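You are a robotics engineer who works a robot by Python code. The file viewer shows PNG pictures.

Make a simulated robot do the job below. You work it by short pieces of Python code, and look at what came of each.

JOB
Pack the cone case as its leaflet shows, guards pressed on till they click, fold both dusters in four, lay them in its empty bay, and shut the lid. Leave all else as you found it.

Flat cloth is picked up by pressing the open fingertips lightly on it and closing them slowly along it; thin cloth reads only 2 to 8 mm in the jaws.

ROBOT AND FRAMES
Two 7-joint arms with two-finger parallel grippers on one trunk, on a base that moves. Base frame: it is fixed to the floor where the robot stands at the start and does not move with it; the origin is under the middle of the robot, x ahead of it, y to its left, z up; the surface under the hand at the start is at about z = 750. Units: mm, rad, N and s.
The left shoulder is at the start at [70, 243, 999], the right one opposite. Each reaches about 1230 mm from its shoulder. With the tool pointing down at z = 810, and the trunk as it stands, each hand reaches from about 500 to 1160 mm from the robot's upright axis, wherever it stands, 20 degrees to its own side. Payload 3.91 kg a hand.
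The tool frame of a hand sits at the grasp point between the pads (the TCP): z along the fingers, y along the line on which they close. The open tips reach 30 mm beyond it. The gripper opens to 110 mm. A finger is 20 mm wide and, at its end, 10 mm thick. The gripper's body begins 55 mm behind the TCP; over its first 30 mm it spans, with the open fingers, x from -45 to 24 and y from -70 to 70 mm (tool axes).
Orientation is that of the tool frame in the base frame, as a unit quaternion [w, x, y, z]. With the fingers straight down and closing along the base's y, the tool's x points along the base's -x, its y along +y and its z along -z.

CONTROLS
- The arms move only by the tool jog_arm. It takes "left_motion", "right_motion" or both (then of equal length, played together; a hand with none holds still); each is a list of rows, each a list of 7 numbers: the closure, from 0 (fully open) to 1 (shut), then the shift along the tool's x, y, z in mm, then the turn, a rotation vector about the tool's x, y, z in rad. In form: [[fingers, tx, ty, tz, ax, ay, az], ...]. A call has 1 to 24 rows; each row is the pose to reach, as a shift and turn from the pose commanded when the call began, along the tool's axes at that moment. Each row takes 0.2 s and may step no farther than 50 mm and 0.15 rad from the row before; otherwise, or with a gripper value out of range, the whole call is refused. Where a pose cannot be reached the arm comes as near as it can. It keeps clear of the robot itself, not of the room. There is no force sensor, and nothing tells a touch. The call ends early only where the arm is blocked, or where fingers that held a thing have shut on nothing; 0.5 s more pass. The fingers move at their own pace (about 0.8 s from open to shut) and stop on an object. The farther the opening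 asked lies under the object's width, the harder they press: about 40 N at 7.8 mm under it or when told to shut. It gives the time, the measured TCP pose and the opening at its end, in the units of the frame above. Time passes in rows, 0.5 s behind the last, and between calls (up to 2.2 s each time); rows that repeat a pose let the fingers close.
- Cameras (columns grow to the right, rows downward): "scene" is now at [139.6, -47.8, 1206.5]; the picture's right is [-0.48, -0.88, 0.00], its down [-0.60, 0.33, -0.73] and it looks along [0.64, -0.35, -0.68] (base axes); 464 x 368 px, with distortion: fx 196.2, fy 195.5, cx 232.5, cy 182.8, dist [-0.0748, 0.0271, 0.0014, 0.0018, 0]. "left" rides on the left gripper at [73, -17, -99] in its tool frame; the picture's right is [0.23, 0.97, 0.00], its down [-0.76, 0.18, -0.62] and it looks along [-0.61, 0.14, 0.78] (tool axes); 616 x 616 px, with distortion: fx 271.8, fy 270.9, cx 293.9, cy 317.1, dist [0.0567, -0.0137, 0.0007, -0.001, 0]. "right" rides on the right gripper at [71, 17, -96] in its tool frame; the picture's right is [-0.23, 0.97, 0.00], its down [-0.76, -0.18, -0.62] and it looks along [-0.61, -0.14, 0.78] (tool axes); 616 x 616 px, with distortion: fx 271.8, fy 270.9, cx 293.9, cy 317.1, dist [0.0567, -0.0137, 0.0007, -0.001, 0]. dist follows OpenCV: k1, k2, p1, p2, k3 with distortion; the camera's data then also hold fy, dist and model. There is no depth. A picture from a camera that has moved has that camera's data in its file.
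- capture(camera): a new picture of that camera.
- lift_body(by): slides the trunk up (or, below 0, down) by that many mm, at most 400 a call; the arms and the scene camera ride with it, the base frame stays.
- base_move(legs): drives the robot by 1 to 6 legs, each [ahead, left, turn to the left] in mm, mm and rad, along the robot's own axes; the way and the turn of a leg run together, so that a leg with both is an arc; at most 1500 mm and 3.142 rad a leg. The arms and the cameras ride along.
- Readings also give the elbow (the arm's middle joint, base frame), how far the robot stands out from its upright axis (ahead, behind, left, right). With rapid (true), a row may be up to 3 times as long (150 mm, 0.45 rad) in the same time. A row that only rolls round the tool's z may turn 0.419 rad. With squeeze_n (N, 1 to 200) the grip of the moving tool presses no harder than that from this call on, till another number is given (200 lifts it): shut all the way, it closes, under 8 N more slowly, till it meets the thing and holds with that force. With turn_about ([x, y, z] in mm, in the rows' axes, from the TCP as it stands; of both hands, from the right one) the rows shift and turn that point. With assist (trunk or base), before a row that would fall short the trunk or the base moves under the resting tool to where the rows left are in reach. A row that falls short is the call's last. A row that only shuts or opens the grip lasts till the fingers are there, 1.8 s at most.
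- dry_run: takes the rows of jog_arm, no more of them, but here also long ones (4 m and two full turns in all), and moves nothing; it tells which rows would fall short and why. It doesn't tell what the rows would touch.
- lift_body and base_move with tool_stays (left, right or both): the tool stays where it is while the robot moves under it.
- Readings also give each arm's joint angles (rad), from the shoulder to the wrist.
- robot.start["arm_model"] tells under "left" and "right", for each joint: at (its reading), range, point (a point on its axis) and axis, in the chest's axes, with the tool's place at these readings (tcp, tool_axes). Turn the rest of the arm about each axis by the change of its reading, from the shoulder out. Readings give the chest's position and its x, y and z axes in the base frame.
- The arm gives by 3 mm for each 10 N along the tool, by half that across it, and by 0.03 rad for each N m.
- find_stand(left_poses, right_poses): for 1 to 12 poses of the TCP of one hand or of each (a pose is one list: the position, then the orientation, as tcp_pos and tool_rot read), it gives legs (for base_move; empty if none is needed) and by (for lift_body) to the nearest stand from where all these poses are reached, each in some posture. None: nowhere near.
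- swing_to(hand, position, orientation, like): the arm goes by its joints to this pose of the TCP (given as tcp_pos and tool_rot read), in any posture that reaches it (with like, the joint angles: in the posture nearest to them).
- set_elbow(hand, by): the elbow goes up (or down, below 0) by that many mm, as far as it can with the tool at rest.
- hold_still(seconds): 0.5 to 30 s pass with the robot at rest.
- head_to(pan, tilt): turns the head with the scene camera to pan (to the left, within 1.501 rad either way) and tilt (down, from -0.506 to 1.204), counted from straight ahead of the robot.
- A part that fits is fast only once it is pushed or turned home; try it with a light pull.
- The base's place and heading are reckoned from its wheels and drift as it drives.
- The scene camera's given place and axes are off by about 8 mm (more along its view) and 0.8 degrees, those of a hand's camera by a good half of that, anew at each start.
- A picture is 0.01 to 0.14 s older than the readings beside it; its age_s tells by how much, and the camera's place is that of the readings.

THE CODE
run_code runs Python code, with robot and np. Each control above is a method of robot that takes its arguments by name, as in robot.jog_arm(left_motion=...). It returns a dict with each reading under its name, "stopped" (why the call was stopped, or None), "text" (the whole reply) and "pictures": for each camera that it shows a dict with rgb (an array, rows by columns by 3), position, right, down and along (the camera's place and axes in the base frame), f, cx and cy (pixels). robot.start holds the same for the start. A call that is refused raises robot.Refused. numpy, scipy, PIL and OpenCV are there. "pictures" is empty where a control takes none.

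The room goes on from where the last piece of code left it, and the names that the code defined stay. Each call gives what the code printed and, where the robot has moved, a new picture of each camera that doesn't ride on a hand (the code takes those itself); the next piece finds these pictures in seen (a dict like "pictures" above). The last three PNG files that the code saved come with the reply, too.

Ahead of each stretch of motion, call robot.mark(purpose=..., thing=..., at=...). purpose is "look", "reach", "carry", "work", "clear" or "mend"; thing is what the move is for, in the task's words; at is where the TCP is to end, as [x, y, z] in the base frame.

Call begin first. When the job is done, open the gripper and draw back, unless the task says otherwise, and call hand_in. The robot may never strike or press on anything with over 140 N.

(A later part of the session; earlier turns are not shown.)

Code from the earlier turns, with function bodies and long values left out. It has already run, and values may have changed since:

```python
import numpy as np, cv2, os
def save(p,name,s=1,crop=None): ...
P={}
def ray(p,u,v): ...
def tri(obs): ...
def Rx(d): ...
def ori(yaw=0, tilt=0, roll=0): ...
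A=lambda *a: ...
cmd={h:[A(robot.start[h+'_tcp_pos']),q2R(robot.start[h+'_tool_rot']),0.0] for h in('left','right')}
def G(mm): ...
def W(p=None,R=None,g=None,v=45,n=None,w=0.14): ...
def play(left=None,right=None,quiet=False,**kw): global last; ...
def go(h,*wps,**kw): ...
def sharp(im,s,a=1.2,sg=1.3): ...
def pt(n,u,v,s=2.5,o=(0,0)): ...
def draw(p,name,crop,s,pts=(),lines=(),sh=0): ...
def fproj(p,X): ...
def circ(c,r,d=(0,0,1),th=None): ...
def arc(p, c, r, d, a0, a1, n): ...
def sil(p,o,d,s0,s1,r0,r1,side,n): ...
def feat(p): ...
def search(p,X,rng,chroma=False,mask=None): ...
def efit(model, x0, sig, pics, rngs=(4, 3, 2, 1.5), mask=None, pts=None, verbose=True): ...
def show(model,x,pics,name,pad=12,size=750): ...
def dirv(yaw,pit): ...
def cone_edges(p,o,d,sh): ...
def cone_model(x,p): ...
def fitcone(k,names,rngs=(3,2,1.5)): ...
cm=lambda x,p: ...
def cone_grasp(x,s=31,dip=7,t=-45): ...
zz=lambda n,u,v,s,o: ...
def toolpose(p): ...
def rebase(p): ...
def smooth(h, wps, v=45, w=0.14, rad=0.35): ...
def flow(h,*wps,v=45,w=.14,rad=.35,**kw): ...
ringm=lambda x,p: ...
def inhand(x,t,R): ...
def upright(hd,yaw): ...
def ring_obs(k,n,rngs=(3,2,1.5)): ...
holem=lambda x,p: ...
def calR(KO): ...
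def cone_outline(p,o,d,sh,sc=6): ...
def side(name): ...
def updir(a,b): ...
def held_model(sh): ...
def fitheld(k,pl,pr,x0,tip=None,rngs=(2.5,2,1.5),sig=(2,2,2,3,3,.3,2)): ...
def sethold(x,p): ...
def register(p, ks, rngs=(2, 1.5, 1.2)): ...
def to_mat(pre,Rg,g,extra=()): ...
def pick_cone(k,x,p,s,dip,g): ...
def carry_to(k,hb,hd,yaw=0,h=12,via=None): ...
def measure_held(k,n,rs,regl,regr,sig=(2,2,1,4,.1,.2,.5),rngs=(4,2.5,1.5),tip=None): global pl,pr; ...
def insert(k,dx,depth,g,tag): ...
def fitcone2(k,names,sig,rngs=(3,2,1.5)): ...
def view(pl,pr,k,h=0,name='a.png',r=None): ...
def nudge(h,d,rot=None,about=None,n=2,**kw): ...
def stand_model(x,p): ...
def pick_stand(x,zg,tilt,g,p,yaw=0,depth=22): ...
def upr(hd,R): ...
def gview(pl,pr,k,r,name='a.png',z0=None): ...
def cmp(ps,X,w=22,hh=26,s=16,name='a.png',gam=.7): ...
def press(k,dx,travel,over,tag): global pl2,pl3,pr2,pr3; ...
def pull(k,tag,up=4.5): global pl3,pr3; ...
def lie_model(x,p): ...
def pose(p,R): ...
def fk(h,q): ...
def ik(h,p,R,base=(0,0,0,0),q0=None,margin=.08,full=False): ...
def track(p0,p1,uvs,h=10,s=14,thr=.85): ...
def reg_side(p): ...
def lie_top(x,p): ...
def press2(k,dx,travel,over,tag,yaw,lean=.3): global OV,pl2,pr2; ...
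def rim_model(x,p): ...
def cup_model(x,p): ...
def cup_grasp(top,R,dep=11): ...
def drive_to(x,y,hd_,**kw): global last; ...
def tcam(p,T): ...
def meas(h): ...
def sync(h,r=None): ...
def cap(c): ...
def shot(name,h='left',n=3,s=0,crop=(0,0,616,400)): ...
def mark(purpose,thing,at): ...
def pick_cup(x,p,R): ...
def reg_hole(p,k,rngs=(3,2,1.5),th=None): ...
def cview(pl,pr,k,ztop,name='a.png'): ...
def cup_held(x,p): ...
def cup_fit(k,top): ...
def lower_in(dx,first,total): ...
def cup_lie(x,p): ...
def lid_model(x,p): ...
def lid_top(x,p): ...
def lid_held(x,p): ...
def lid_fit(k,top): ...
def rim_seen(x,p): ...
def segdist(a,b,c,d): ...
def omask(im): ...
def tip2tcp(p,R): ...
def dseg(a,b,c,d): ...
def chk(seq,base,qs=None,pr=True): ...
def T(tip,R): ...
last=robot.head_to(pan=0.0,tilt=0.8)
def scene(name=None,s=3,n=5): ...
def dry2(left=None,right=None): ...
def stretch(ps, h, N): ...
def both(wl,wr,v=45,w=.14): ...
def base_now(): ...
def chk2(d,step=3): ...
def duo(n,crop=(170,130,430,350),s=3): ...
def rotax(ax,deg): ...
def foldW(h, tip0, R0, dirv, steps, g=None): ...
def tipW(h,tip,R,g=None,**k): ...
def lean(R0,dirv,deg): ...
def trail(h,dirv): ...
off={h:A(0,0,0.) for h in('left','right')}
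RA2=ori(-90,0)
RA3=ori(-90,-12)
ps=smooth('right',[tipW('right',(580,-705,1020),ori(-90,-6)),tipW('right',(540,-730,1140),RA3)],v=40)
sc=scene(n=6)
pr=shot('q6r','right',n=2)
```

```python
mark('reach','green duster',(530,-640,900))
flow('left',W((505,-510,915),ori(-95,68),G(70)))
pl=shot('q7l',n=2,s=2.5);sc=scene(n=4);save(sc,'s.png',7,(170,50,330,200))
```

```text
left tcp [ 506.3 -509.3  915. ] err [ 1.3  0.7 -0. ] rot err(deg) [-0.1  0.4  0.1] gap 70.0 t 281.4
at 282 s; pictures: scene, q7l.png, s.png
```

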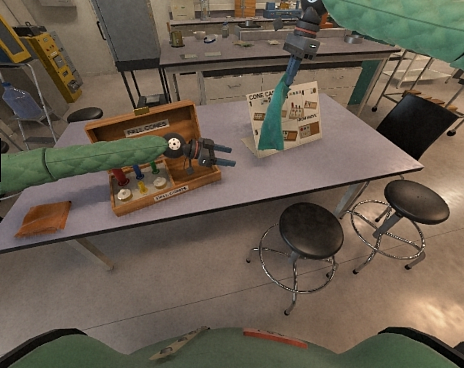

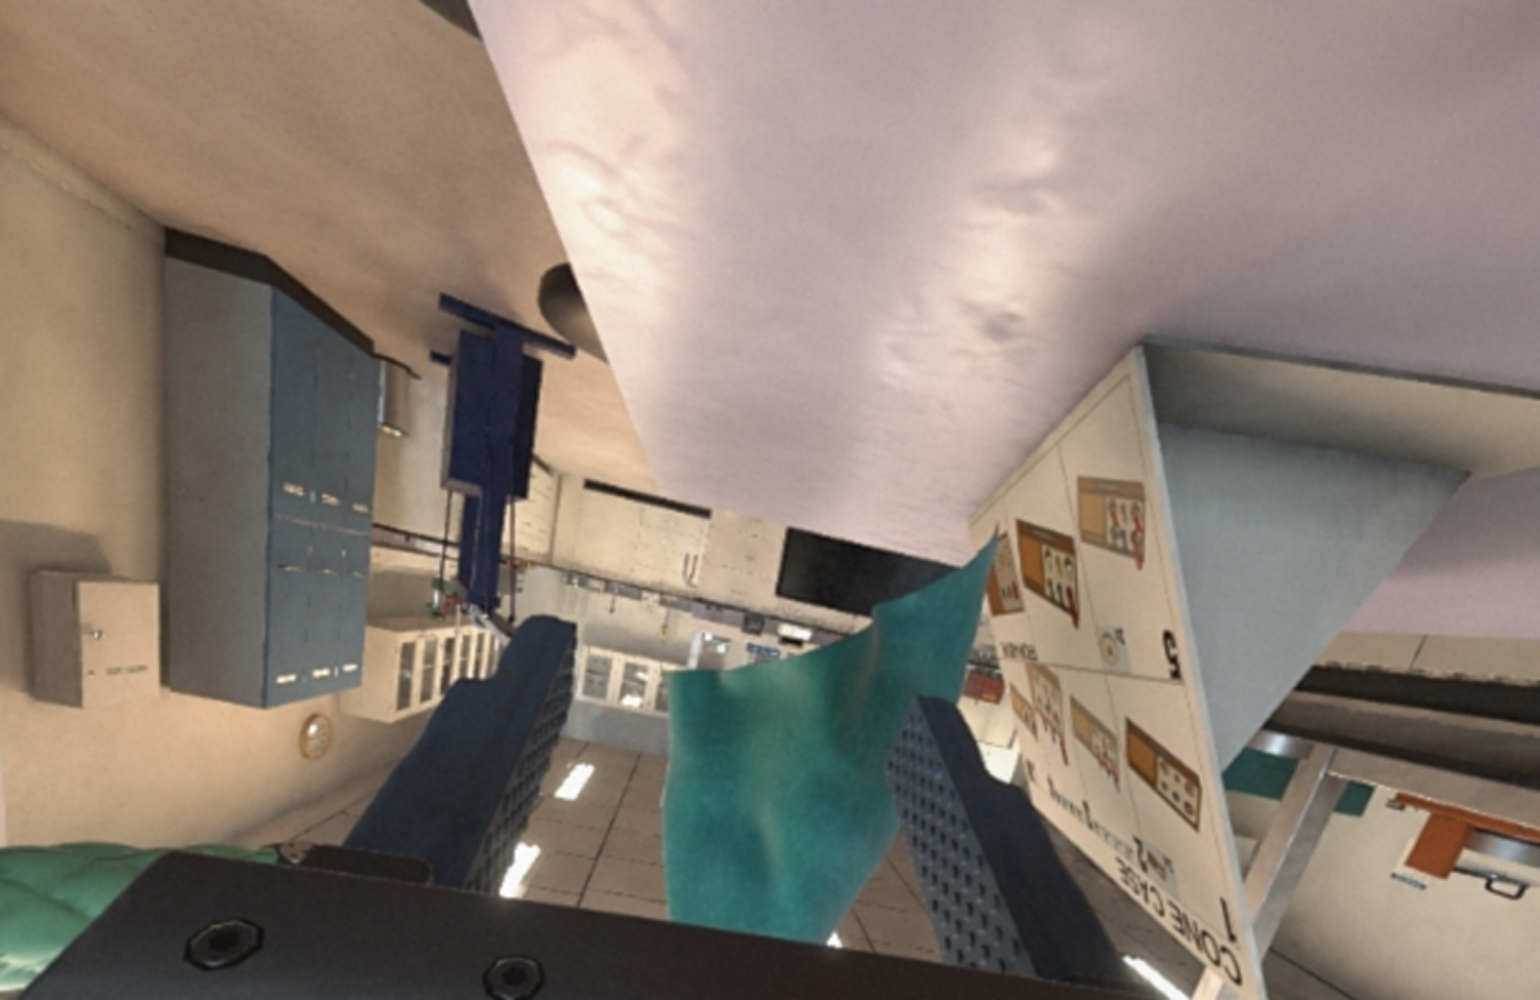

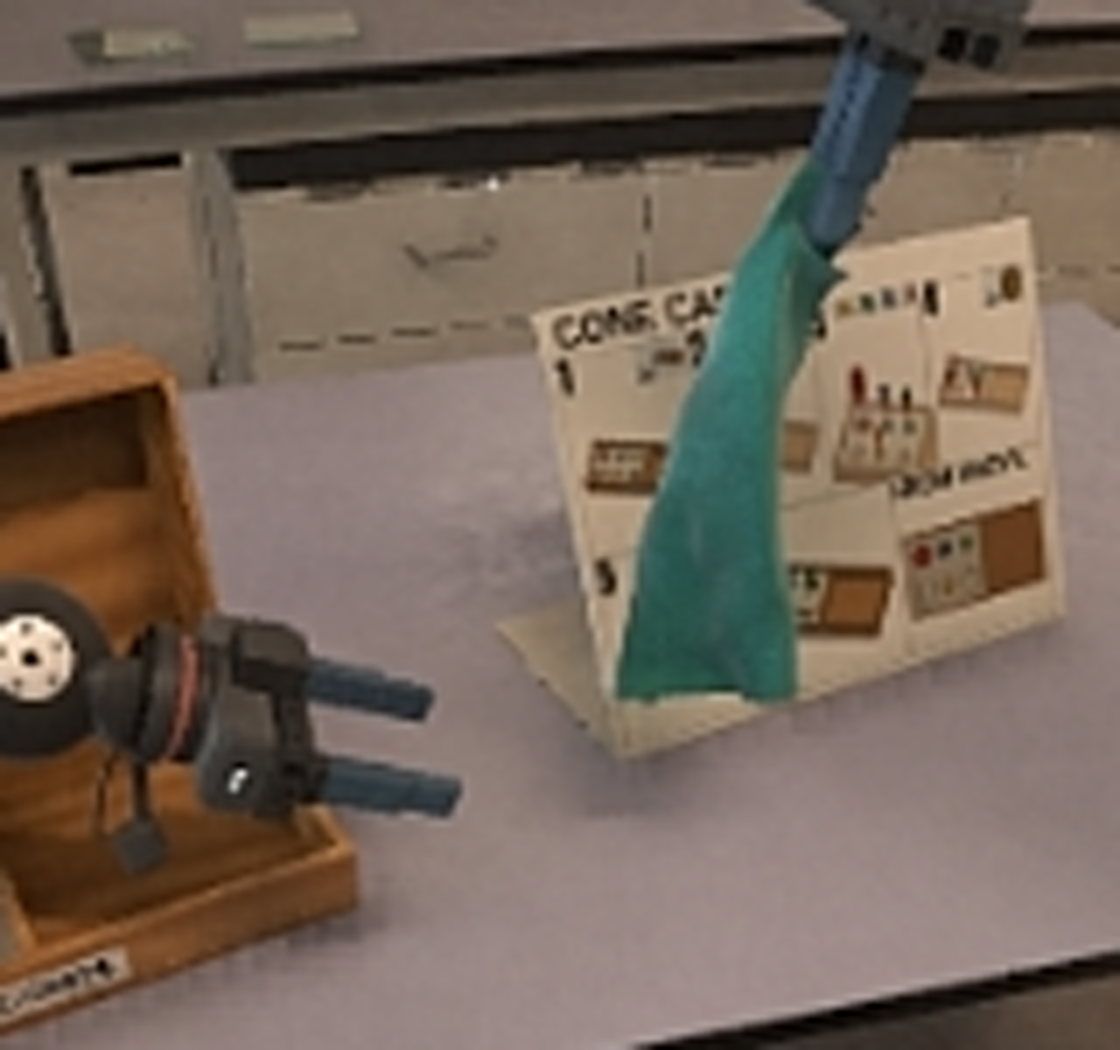

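```python
pr=shot('q7r','right',n=2);P['q7s']=sc
L={'l1':pt('q7l',670,672),'l2':pt('q7l',720,672),'l3':pt('q7l',875,607),'tip':pt('q7l',998,528)}
S={'sL':pt('q7s',615,697,7,(170,50)),'sM':pt('q7s',745,695,7,(170,50)),'sR':pt('q7s',795,700,7,(170,50))}
ims=draw(pr,None,(220,130,400,310),5,sh=.5)
for k,o in L.items():
    r=ray(*o);X=A(o[0]['position'])+np.outer(np.linspace(200,480,8),r);print(k,np.round(X[[0,2,4,6]]).tolist())
    uv=(fproj(pr,X)-A(220,130)+.5)*5-.5
    for j,(u,v) in enumerate(uv): cv2.circle(ims,(int(u),int(v)),3,(255,0,0),-1);cv2.putText(ims,k+str(200+40*j),(int(u)+3,int(v)),0,.4,(255,255,0),1)
    for j,s in S.items(): print('   ',j,tri([o,s]))
save(np.hstack([ims,cv2.resize(draw(pl,None,(240,190,420,370),5,sh=.5)[::-1,::-1],(900,900))[:, :700]]),'a.png')
```

```text
l1 [[484.0, -589.0, 907.0], [478.0, -669.0, 916.0], [473.0, -748.0, 924.0], [467.0, -827.0, 933.0]]
    sL (array([ 490.8, -627. ,  922.6]), [14.9, 14.9])
    sM (array([ 481.9, -695.5,  925. ]), [8.3, 8.3])
    sR (array([ 477.4, -721.7,  924.7]), [4.2, 4.2])
l2 [[498.0, -590.0, 904.0], [498.0, -670.0, 911.0], [498.0, -750.0, 919.0], [498.0, -829.0, 927.0]]
    sL (array([ 505.1, -632.6,  916.3]), [10.9, 10.9])
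    sM (array([ 500. , -704.2,  916.9]), [2.9, 2.9])
    sR (array([ 496.9, -731.7,  916. ]), [1.7, 1.7])
l3 [[536.0, -587.0, 877.0], [552.0, -666.0, 874.0], [567.0, -744.0, 871.0], [582.0, -823.0, 867.0]]
    sL (array([ 554.7, -654.5,  880.2]), [8.0, 8.0])
    sM (array([ 564.9, -740.8,  869.4]), [1.9, 1.9])
    sR (array([ 567.5, -774.9,  863.9]), [7.6, 7.6])
tip [[560.0, -579.0, 852.0], [585.0, -654.0, 839.0], [609.0, -728.0, 826.0], [634.0, -803.0, 813.0]]
    sL (array([ 598.3, -675. ,  842.7]), [9.9, 9.9])
    sM (array([ 625.3, -777.9,  817.1]), [0.3, 0.3])
    sR (array([ 634.7, -819.9,  805.4]), [6.5, 6.5])
at 282 s; pictures: a.png
```

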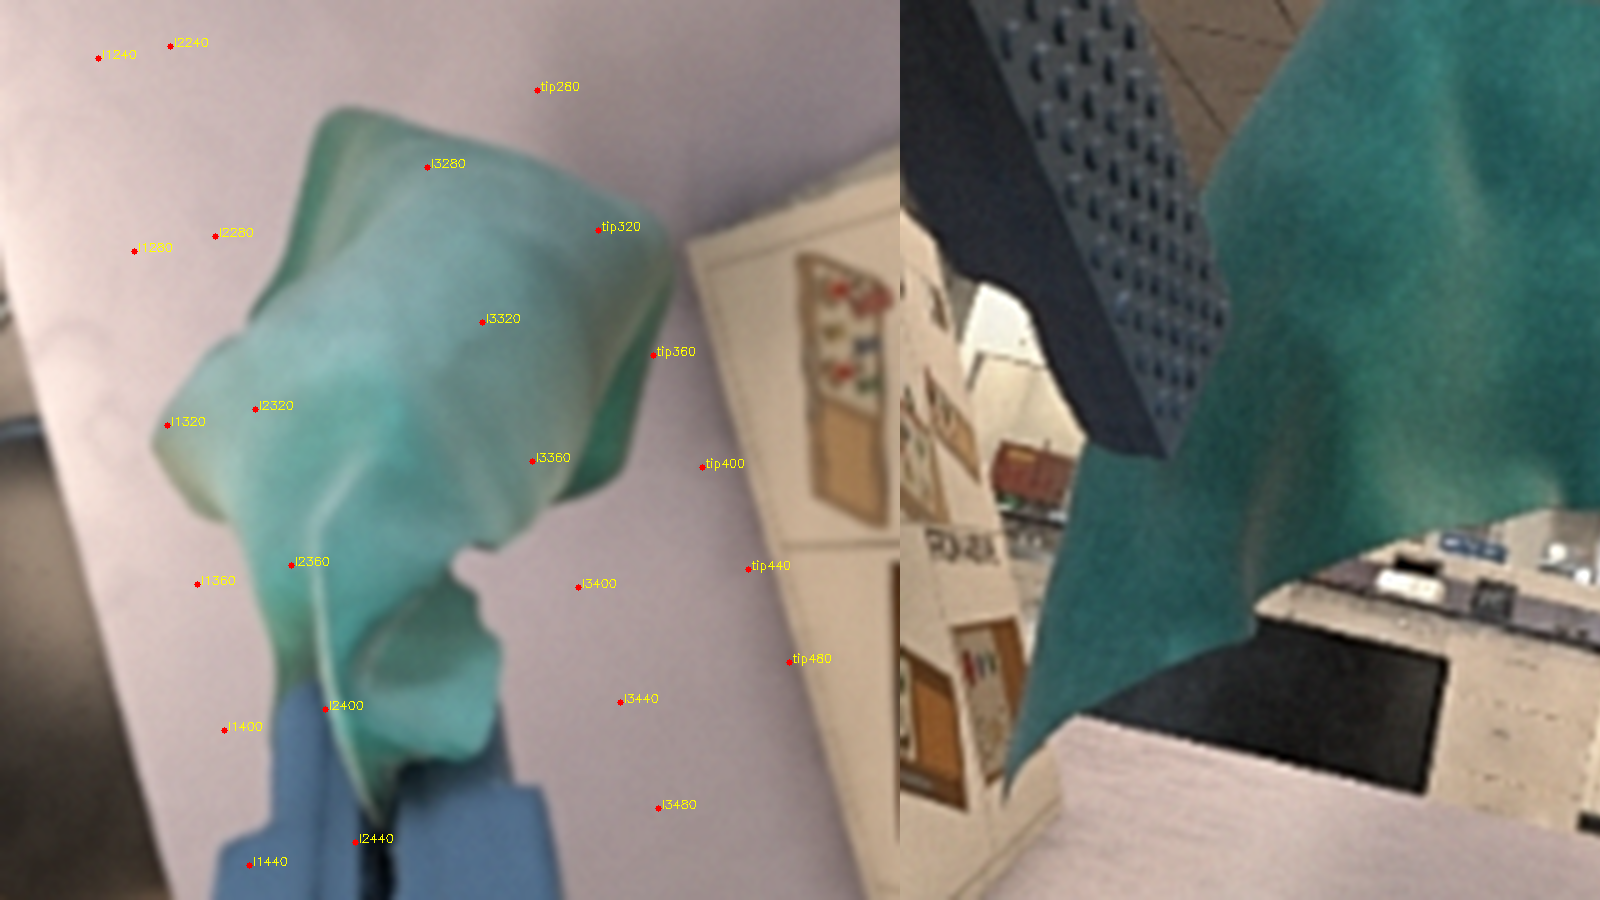

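```python
tipA=A(540,-730,1140)
mark('work','green duster',tipA+A(0,0,30))
flow('right',tipW('right',tipA,Rx(12)@ori(25,0)),w=.14)
print(last['right_joint angles'])
def tri3(n,crop=(230,170,430,380)):
    a=shot(n+'l',n=1);b=shot(n+'r','right',n=1);s=scene(n=2);P[n+'s']=s
    save(a,n+'l.png',2.5,(0,0,616,400))
    save(np.hstack([sharp(s['rgb'][70:170,230:310],9,.7),draw(b,None,(200,130,400,330),4.5,sh=.5)]),n+'.png');return a,b,s
pl,pr,sc=tri3('q8')
```

```text
right tcp [ 538.8 -736.1 1169.8] err [0.  0.8 0.5] rot err(deg) [-0.1 -0.1 -0.1] gap 1.9 t 285.2
[1.7, 0.757, -1.37, 1.663, 1.85, -1.71, 0.255]
at 286 s; pictures: scene, q8l.png, q8.png
```

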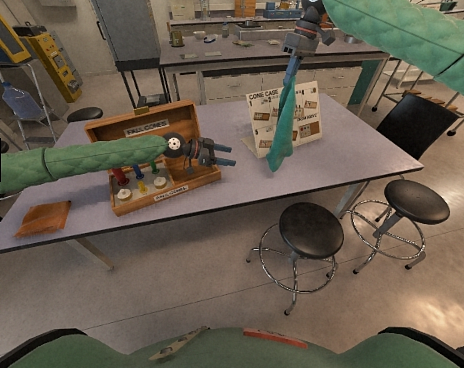

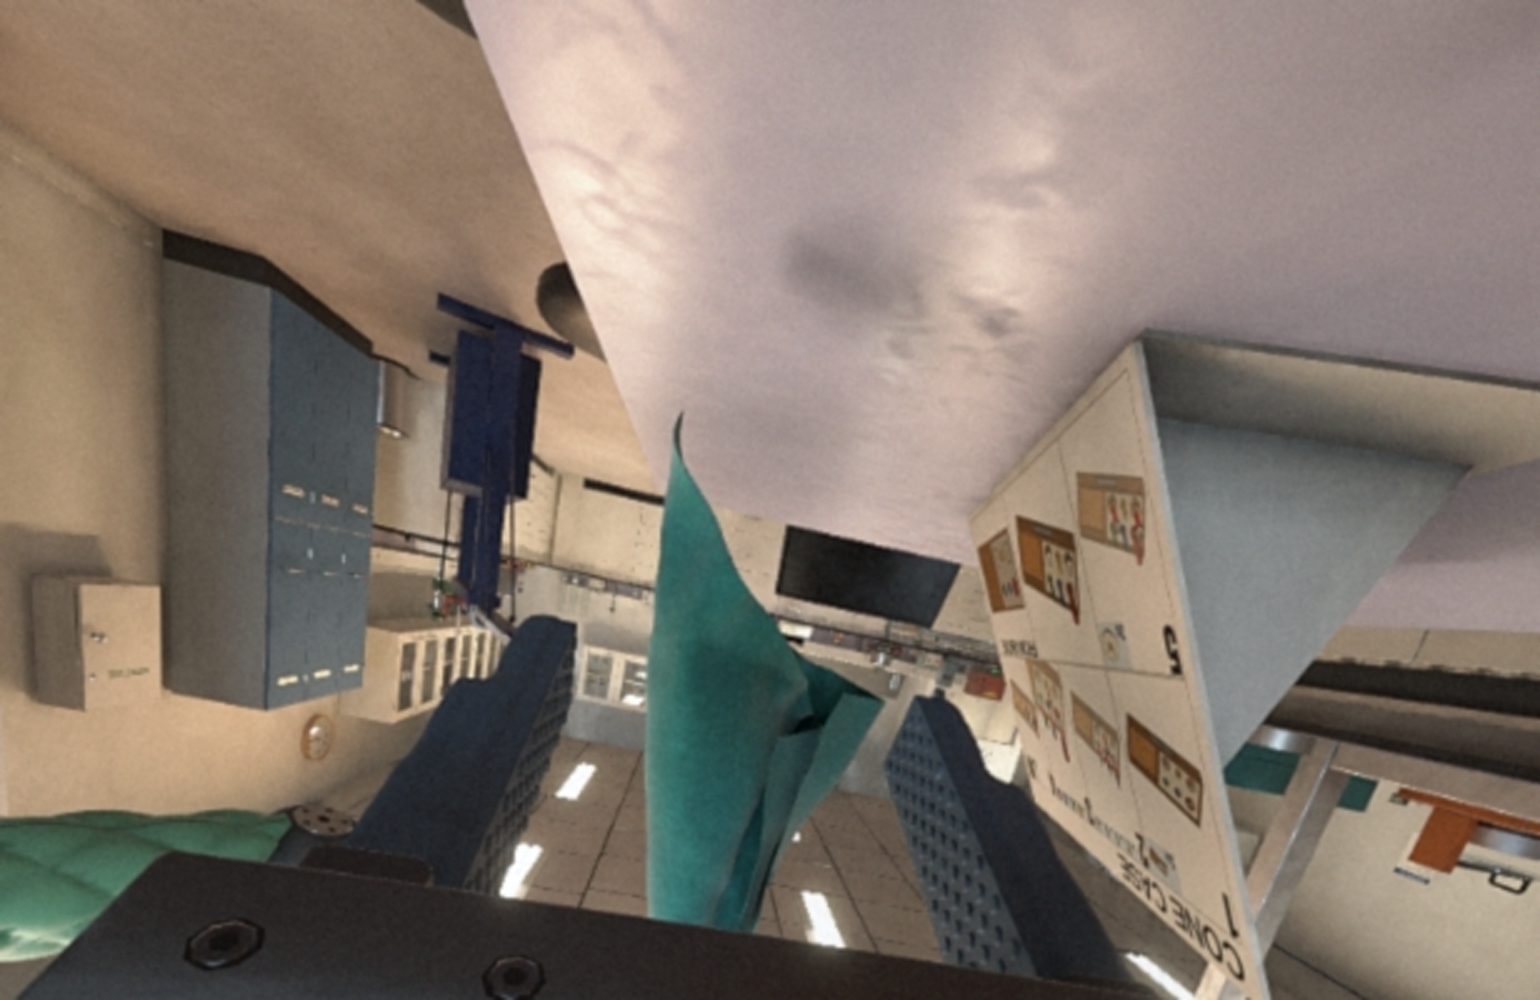

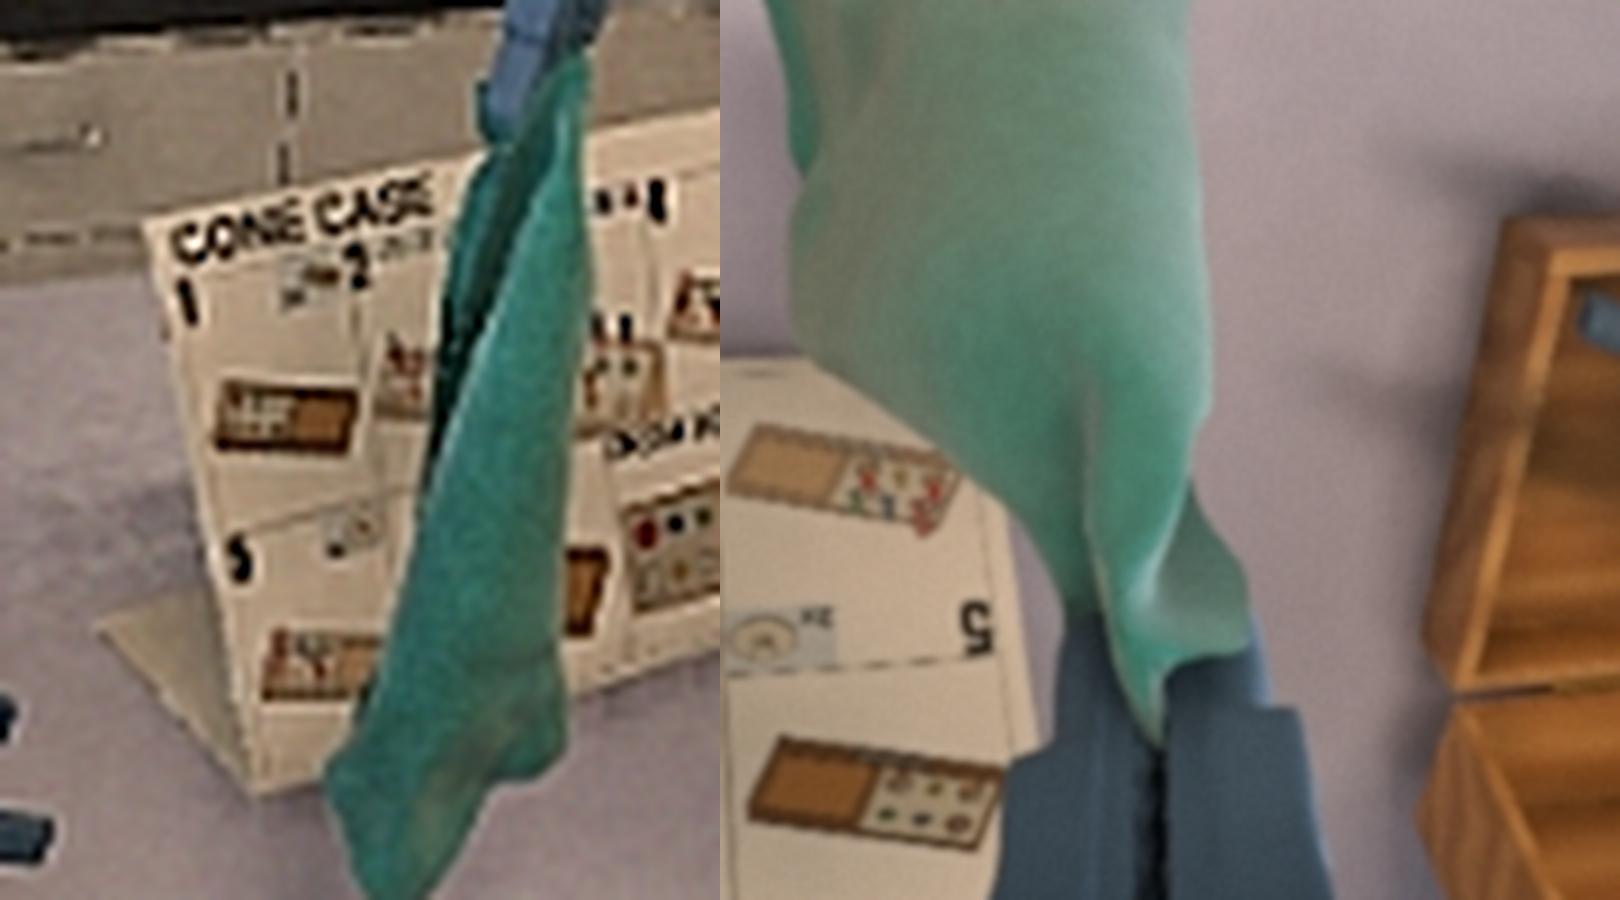

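```python
pl=shot('q9l',n=3);pr=shot('q9r','right',n=2);sc=scene(n=4);P['q9s']=sc
im=draw(pl,None,(245,225,365,375),7,sh=.7);im=(255*(im/255.)**.65).astype('u1')
save(np.hstack([im,cv2.resize(draw(pr,None,(170,20,380,330),3,sh=.5),(711,1050))]),'a.png')
save(sharp(sc['rgb'][70:190,240:320],8,.7),'b.png')
```

```text
at 286 s; pictures: a.png, b.png
```

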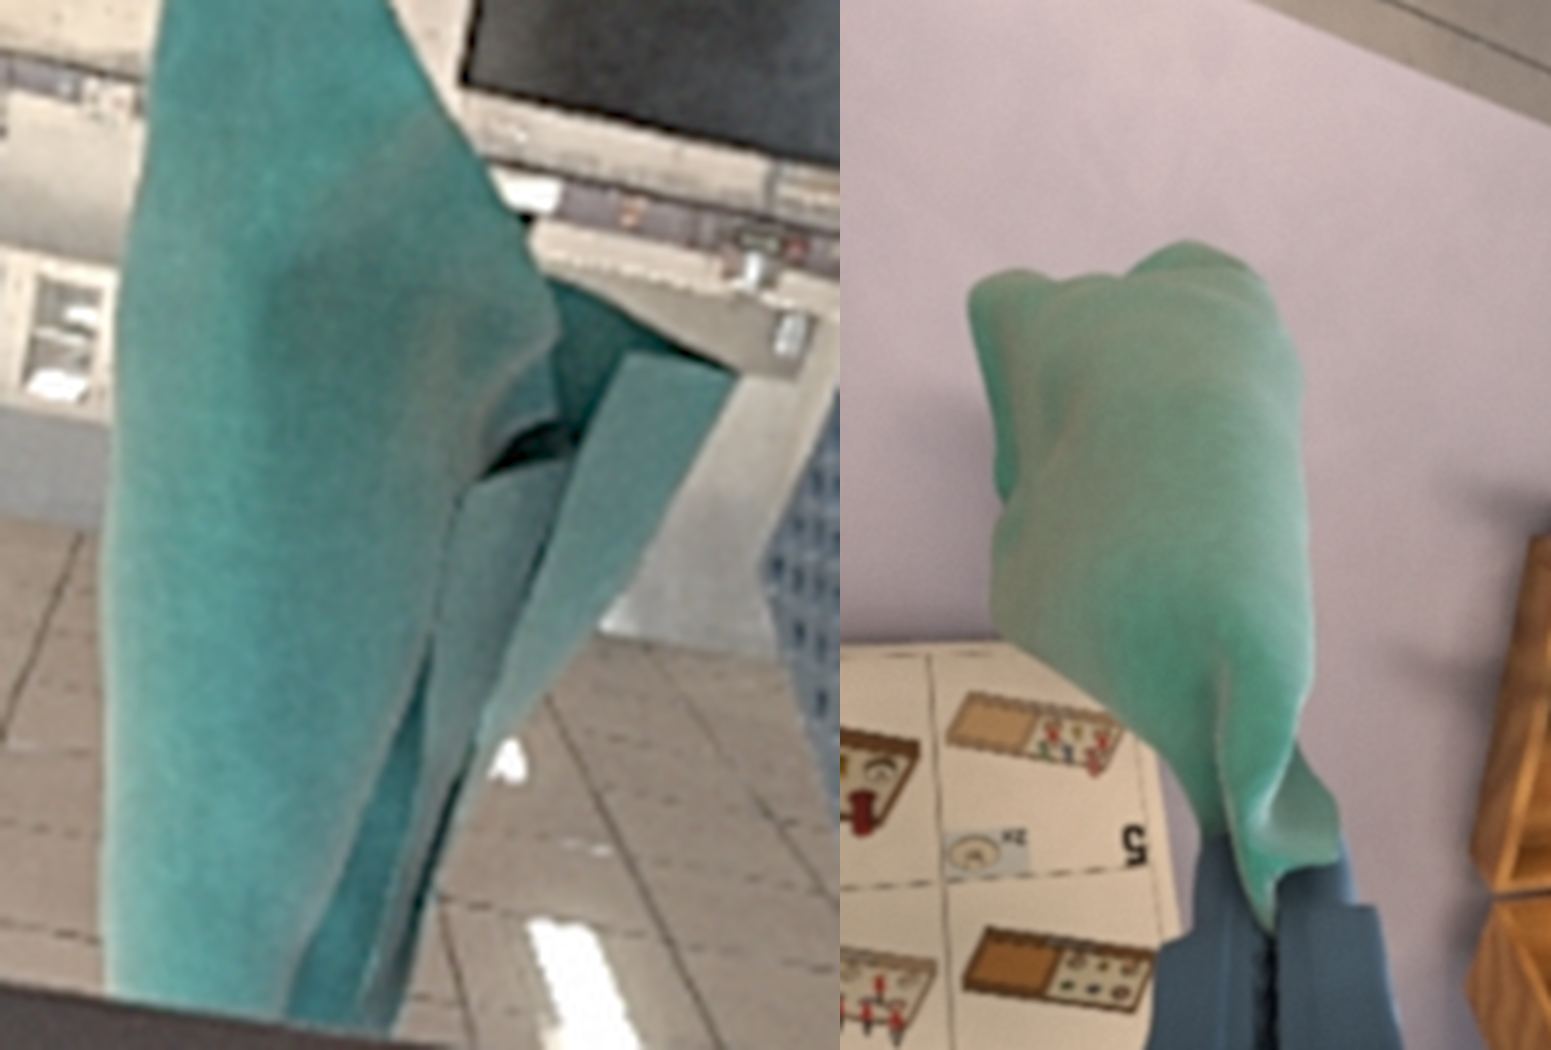

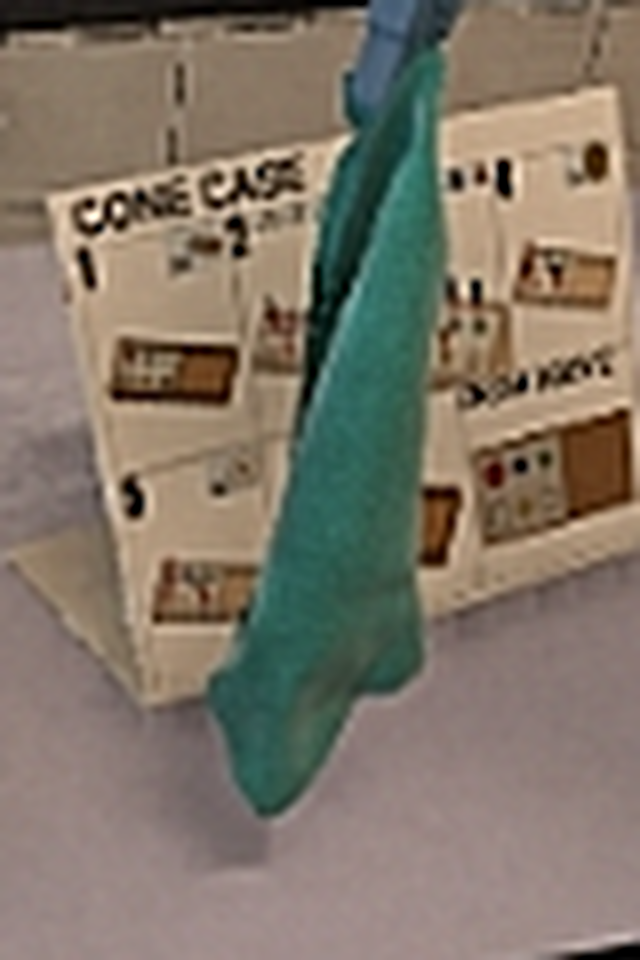

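```python
o=pt('q9l',627,353,7,(245,225));r=ray(*o);print([np.round(A(o[0]['position'])+r*s) for s in(300,330,360,390)])
mark('reach','green duster',(570,-700,925))
flow('left',W((580,-615,935),ori(-100,72),G(44)),v=35)
pl=shot('r1l',n=3);im=draw(pl,None,(120,150,470,380),4.3,sh=.6);save((255*(im/255.)**.7).astype('u1'),'a.png')
sc=scene(n=3);save(sharp(sc['rgb'][70:190,200:320],8,.7),'b.png')
```

```text
[array([ 548., -686.,  910.]), array([ 553., -715.,  913.]), array([ 558., -745.,  915.]), array([ 563., -774.,  918.])]
left tcp [ 581.5 -614.3  935. ] err [ 1.5  0.7 -0. ] rot err(deg) [-0.2  0.3  0.2] gap 43.6 t 288.0
at 288 s; pictures: scene, a.png, b.png
```

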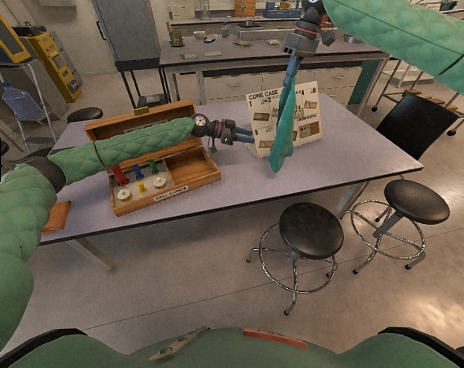

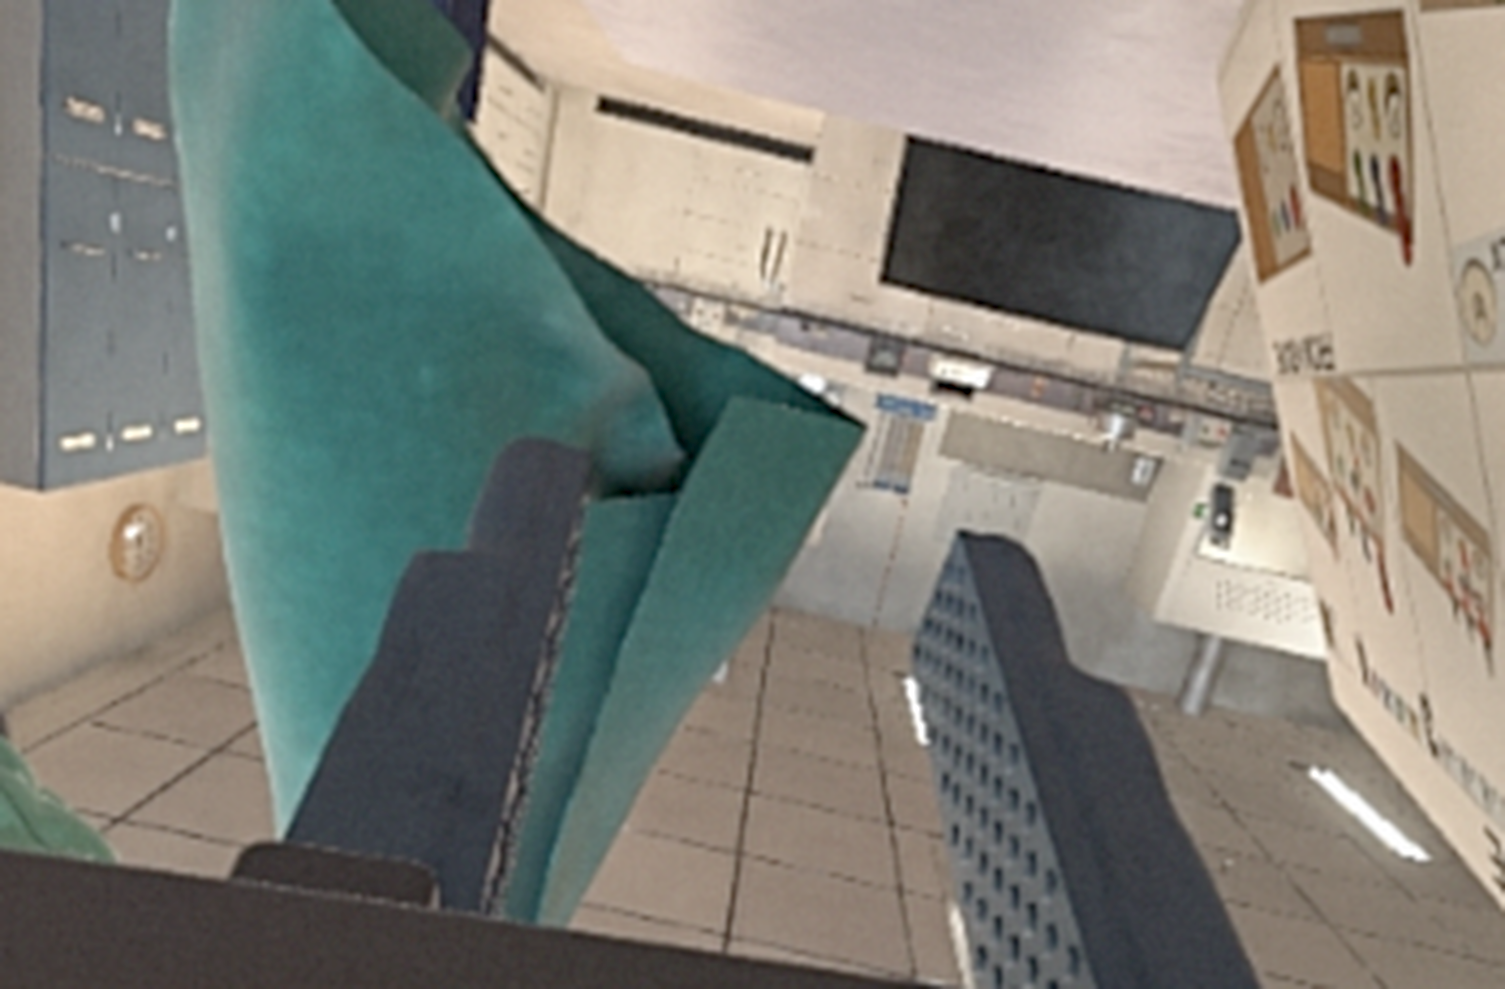

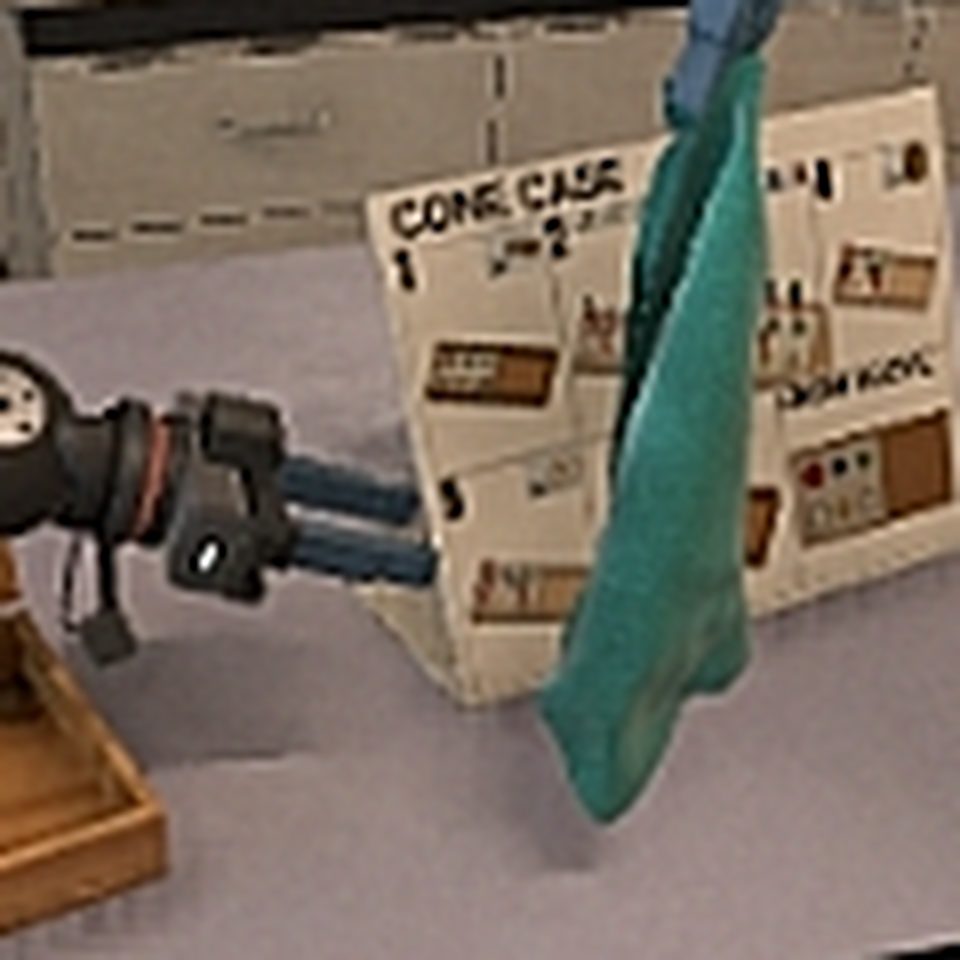

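```python
a=lambda u,v:pt('q9l',u,v,7,(245,225));b=lambda u,v:pt('r1l',u,v,4.3,(120,150))
print('corner',tri([a(627,353),b(730,398)]))
print('fold',tri([a(737,372),b(865,428)]))
print('near panel',tri([a(557,412),b(686,458)]))
print('near panel2',tri([a(555,340),b(650,378)]))
print('grey',tri([a(470,485),b(590,500)]))
im=draw(pl,None,(200,190,340,370),6,sh=.8);save((255*(im/255.)**.6).astype('u1'),'a.png')
```

```text
corner (array([ 558.4, -744.6,  915.4]), [0.2, 0.2])
fold (array([ 587.2, -779.9,  917.5]), [0.3, 0.3])
near panel (array([ 550.3, -757.9,  930.7]), [0.6, 0.6])
near panel2 (array([ 543.4, -733.5,  914.7]), [0.0, 0.0])
grey (array([ 535. , -738.4,  943. ]), [1.3, 1.3])
at 288 s; pictures: a.png
```

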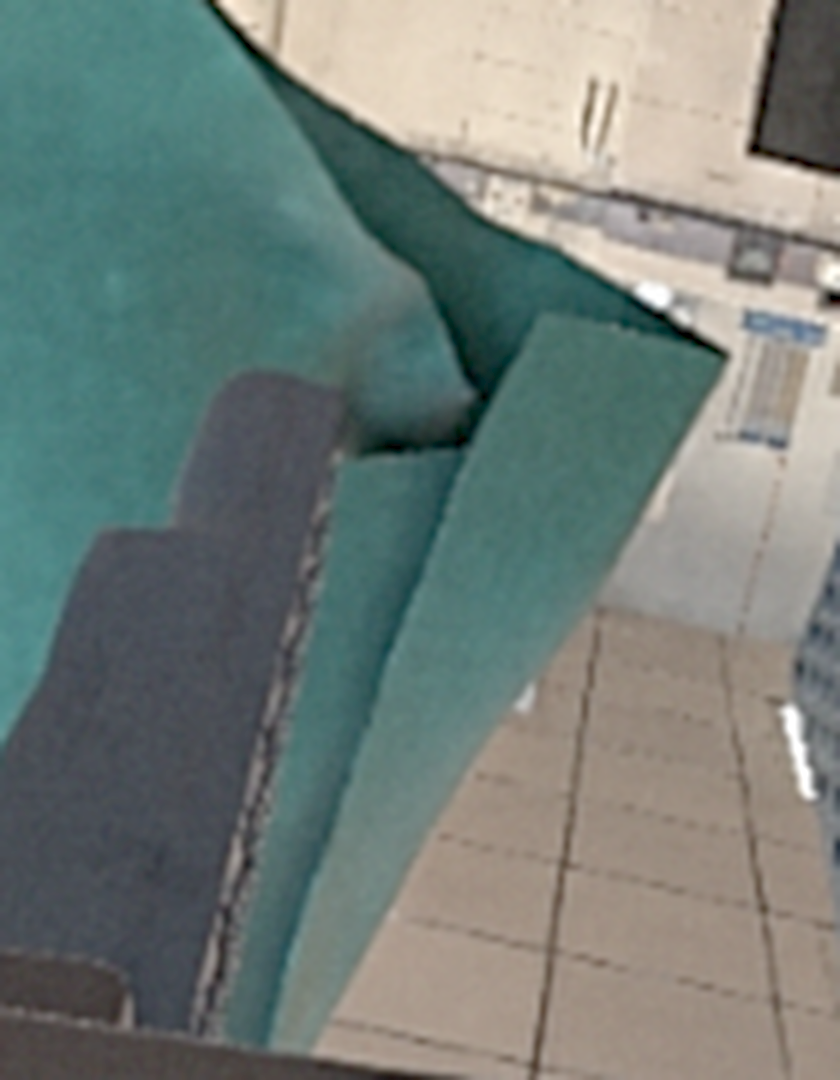

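```python
off['left']=meas('left')[0]-cmd['left'][0]
RD_=ori(-93,80)
go('left',tipW('left',(578,-690,927),RD_,n=2),tipW('left',(574,-730,925),RD_,n=3))
pl=shot('r2l',n=3);im=draw(pl,None,(200,190,420,380),5.5,sh=.7);save((255*(im/255.)**.6).astype('u1'),'a.png')
```

```text
left tcp [ 576.  -700.2  930.3] err [1.9 1.1 0.1] rot err(deg) [-0.1  0.1 -0.1] gap 43.6 t 289.7
at 290 s; pictures: scene, a.png
```

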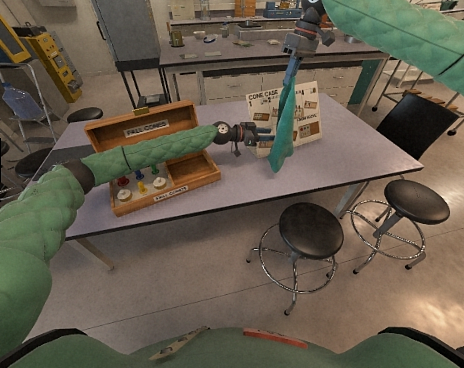

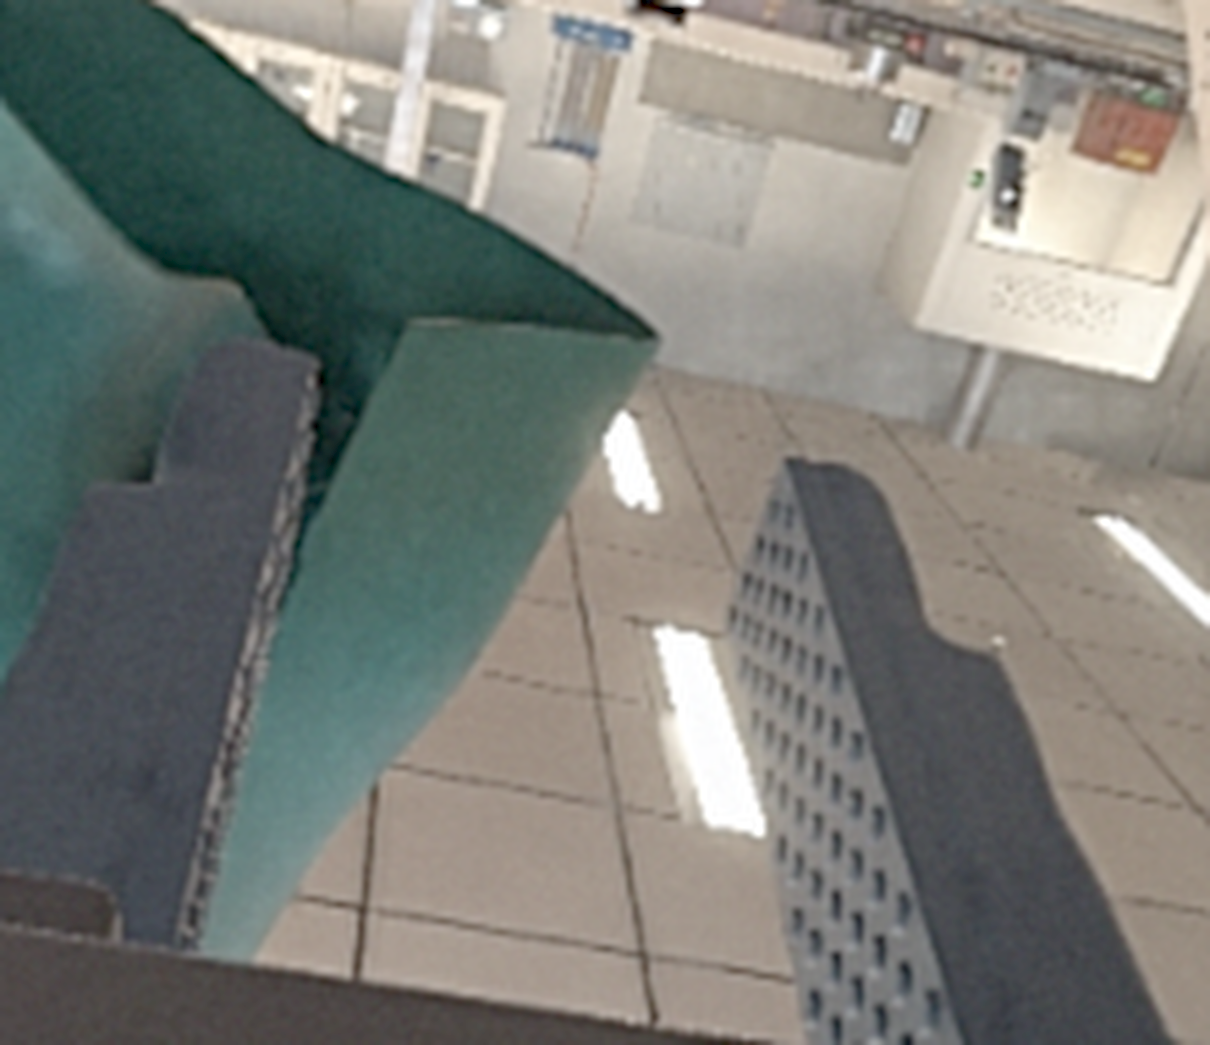

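```python
c=lambda u,v:pt('r2l',u,v,5.5,(200,190))
print('corner',tri([a(627,353),b(730,398),c(410,320)]),'fold',tri([a(737,372),b(865,428),c(662,340)]))
tp,tR=toolpose(P['r2l'])
for u,v in[(410,320),(350,440),(320,510)]:
    o=c(u,v);r=ray(*o);X=A(o[0]['position']);X=X+r*(-743-X[1])/r[1];print(X,tR.T@(X-tp))
go('left',tipW('left',(570.5,-738,925),RD_,n=1),tipW('left',(569.5,-768,924),RD_,n=3))
pl=shot('r3l',n=2);im=draw(pl,None,(200,190,420,380),5.5,sh=.7);save((255*(im/255.)**.6).astype('u1'),'a.png')
```

```text
corner (array([ 558.5, -744.9,  915.4]), [0.3, 0.3, 0.3]) fold (array([ 587.2, -774.3,  917.4]), [1.4, 0.1, 1.5])
[ 558.9 -743.   915. ] [  7.8 -14.4  46.7]
[ 555.1 -743.   928.8] [ -5.9 -18.2  44.5]
[ 553.3 -743.   937.3] [-14.2 -20.   43.2]
left tcp [ 571.7 -737.5  929.6] err [2.1 1.7 0.4] rot err(deg) [-0.1  0.1 -0.1] gap 43.6 t 291.1
at 292 s; pictures: scene, a.png
```

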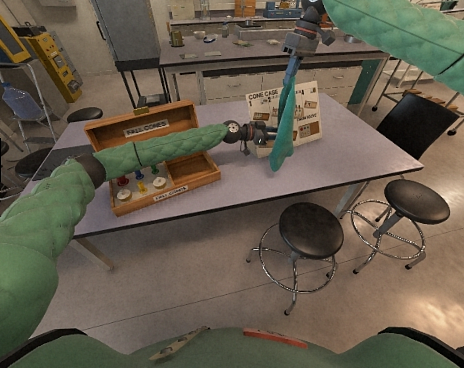

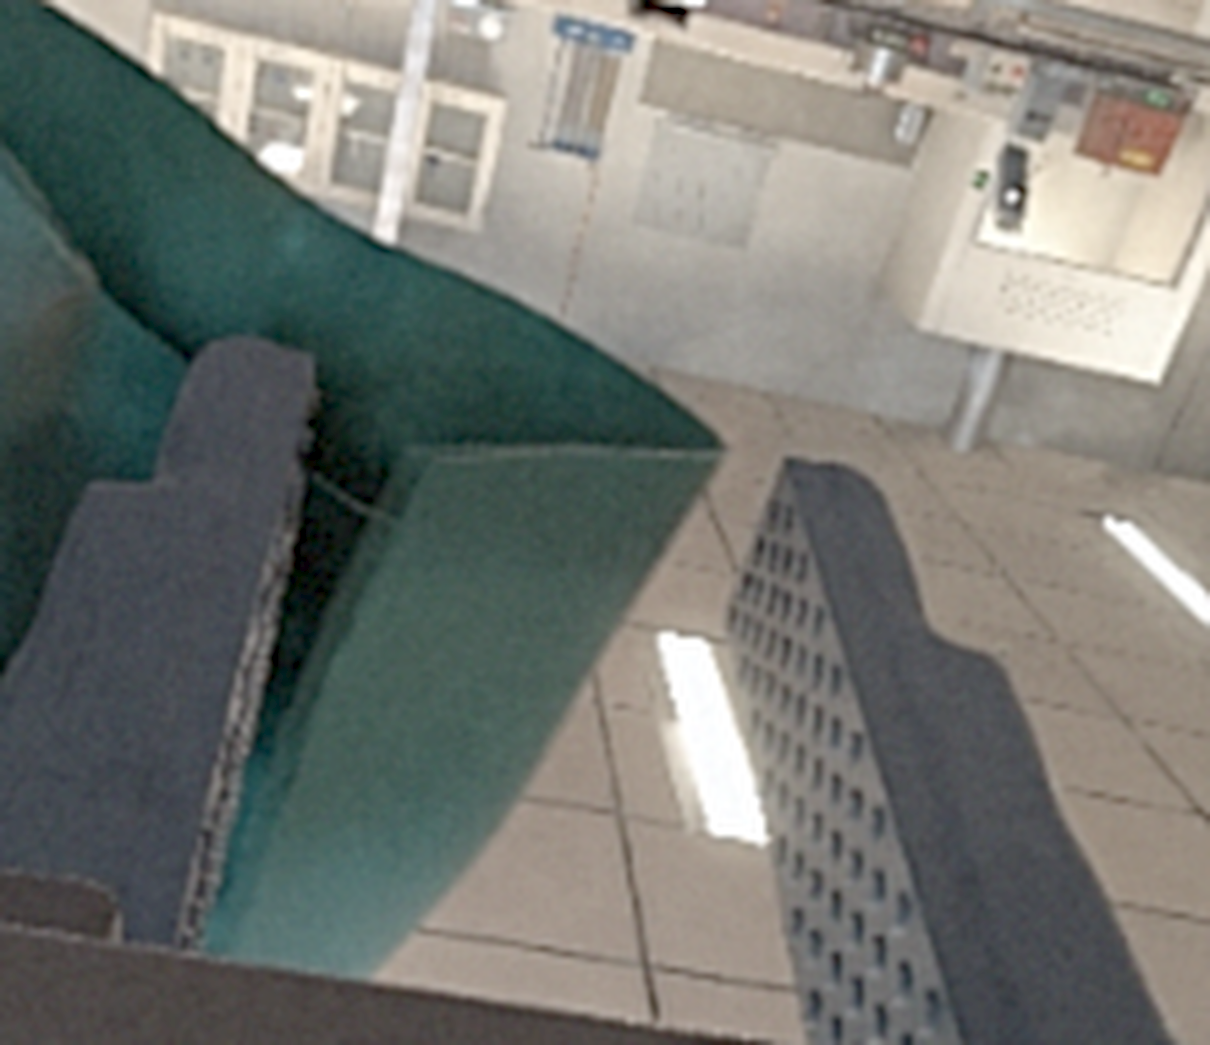

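```python
pl=shot('r4l',n=2);tp,tR=toolpose(pl)
X0=[A(558.5,-744.9,915.4),A(587.2,-774.3,917.4)]
im=draw(pl,None,(200,190,420,380),5.5,pts=X0+[X0[0]+A(0,-10,0),X0[0]+A(0,-20,0),X0[1]+A(0,-10,0),X0[1]+A(0,-20,0)],sh=.7);save((255*(im/255.)**.6).astype('u1'),'a.png')
print(tR.T@(X0[0]-tp))
```

```text
[ 12.5 -12.5  10.1]
at 292 s; pictures: a.png
```

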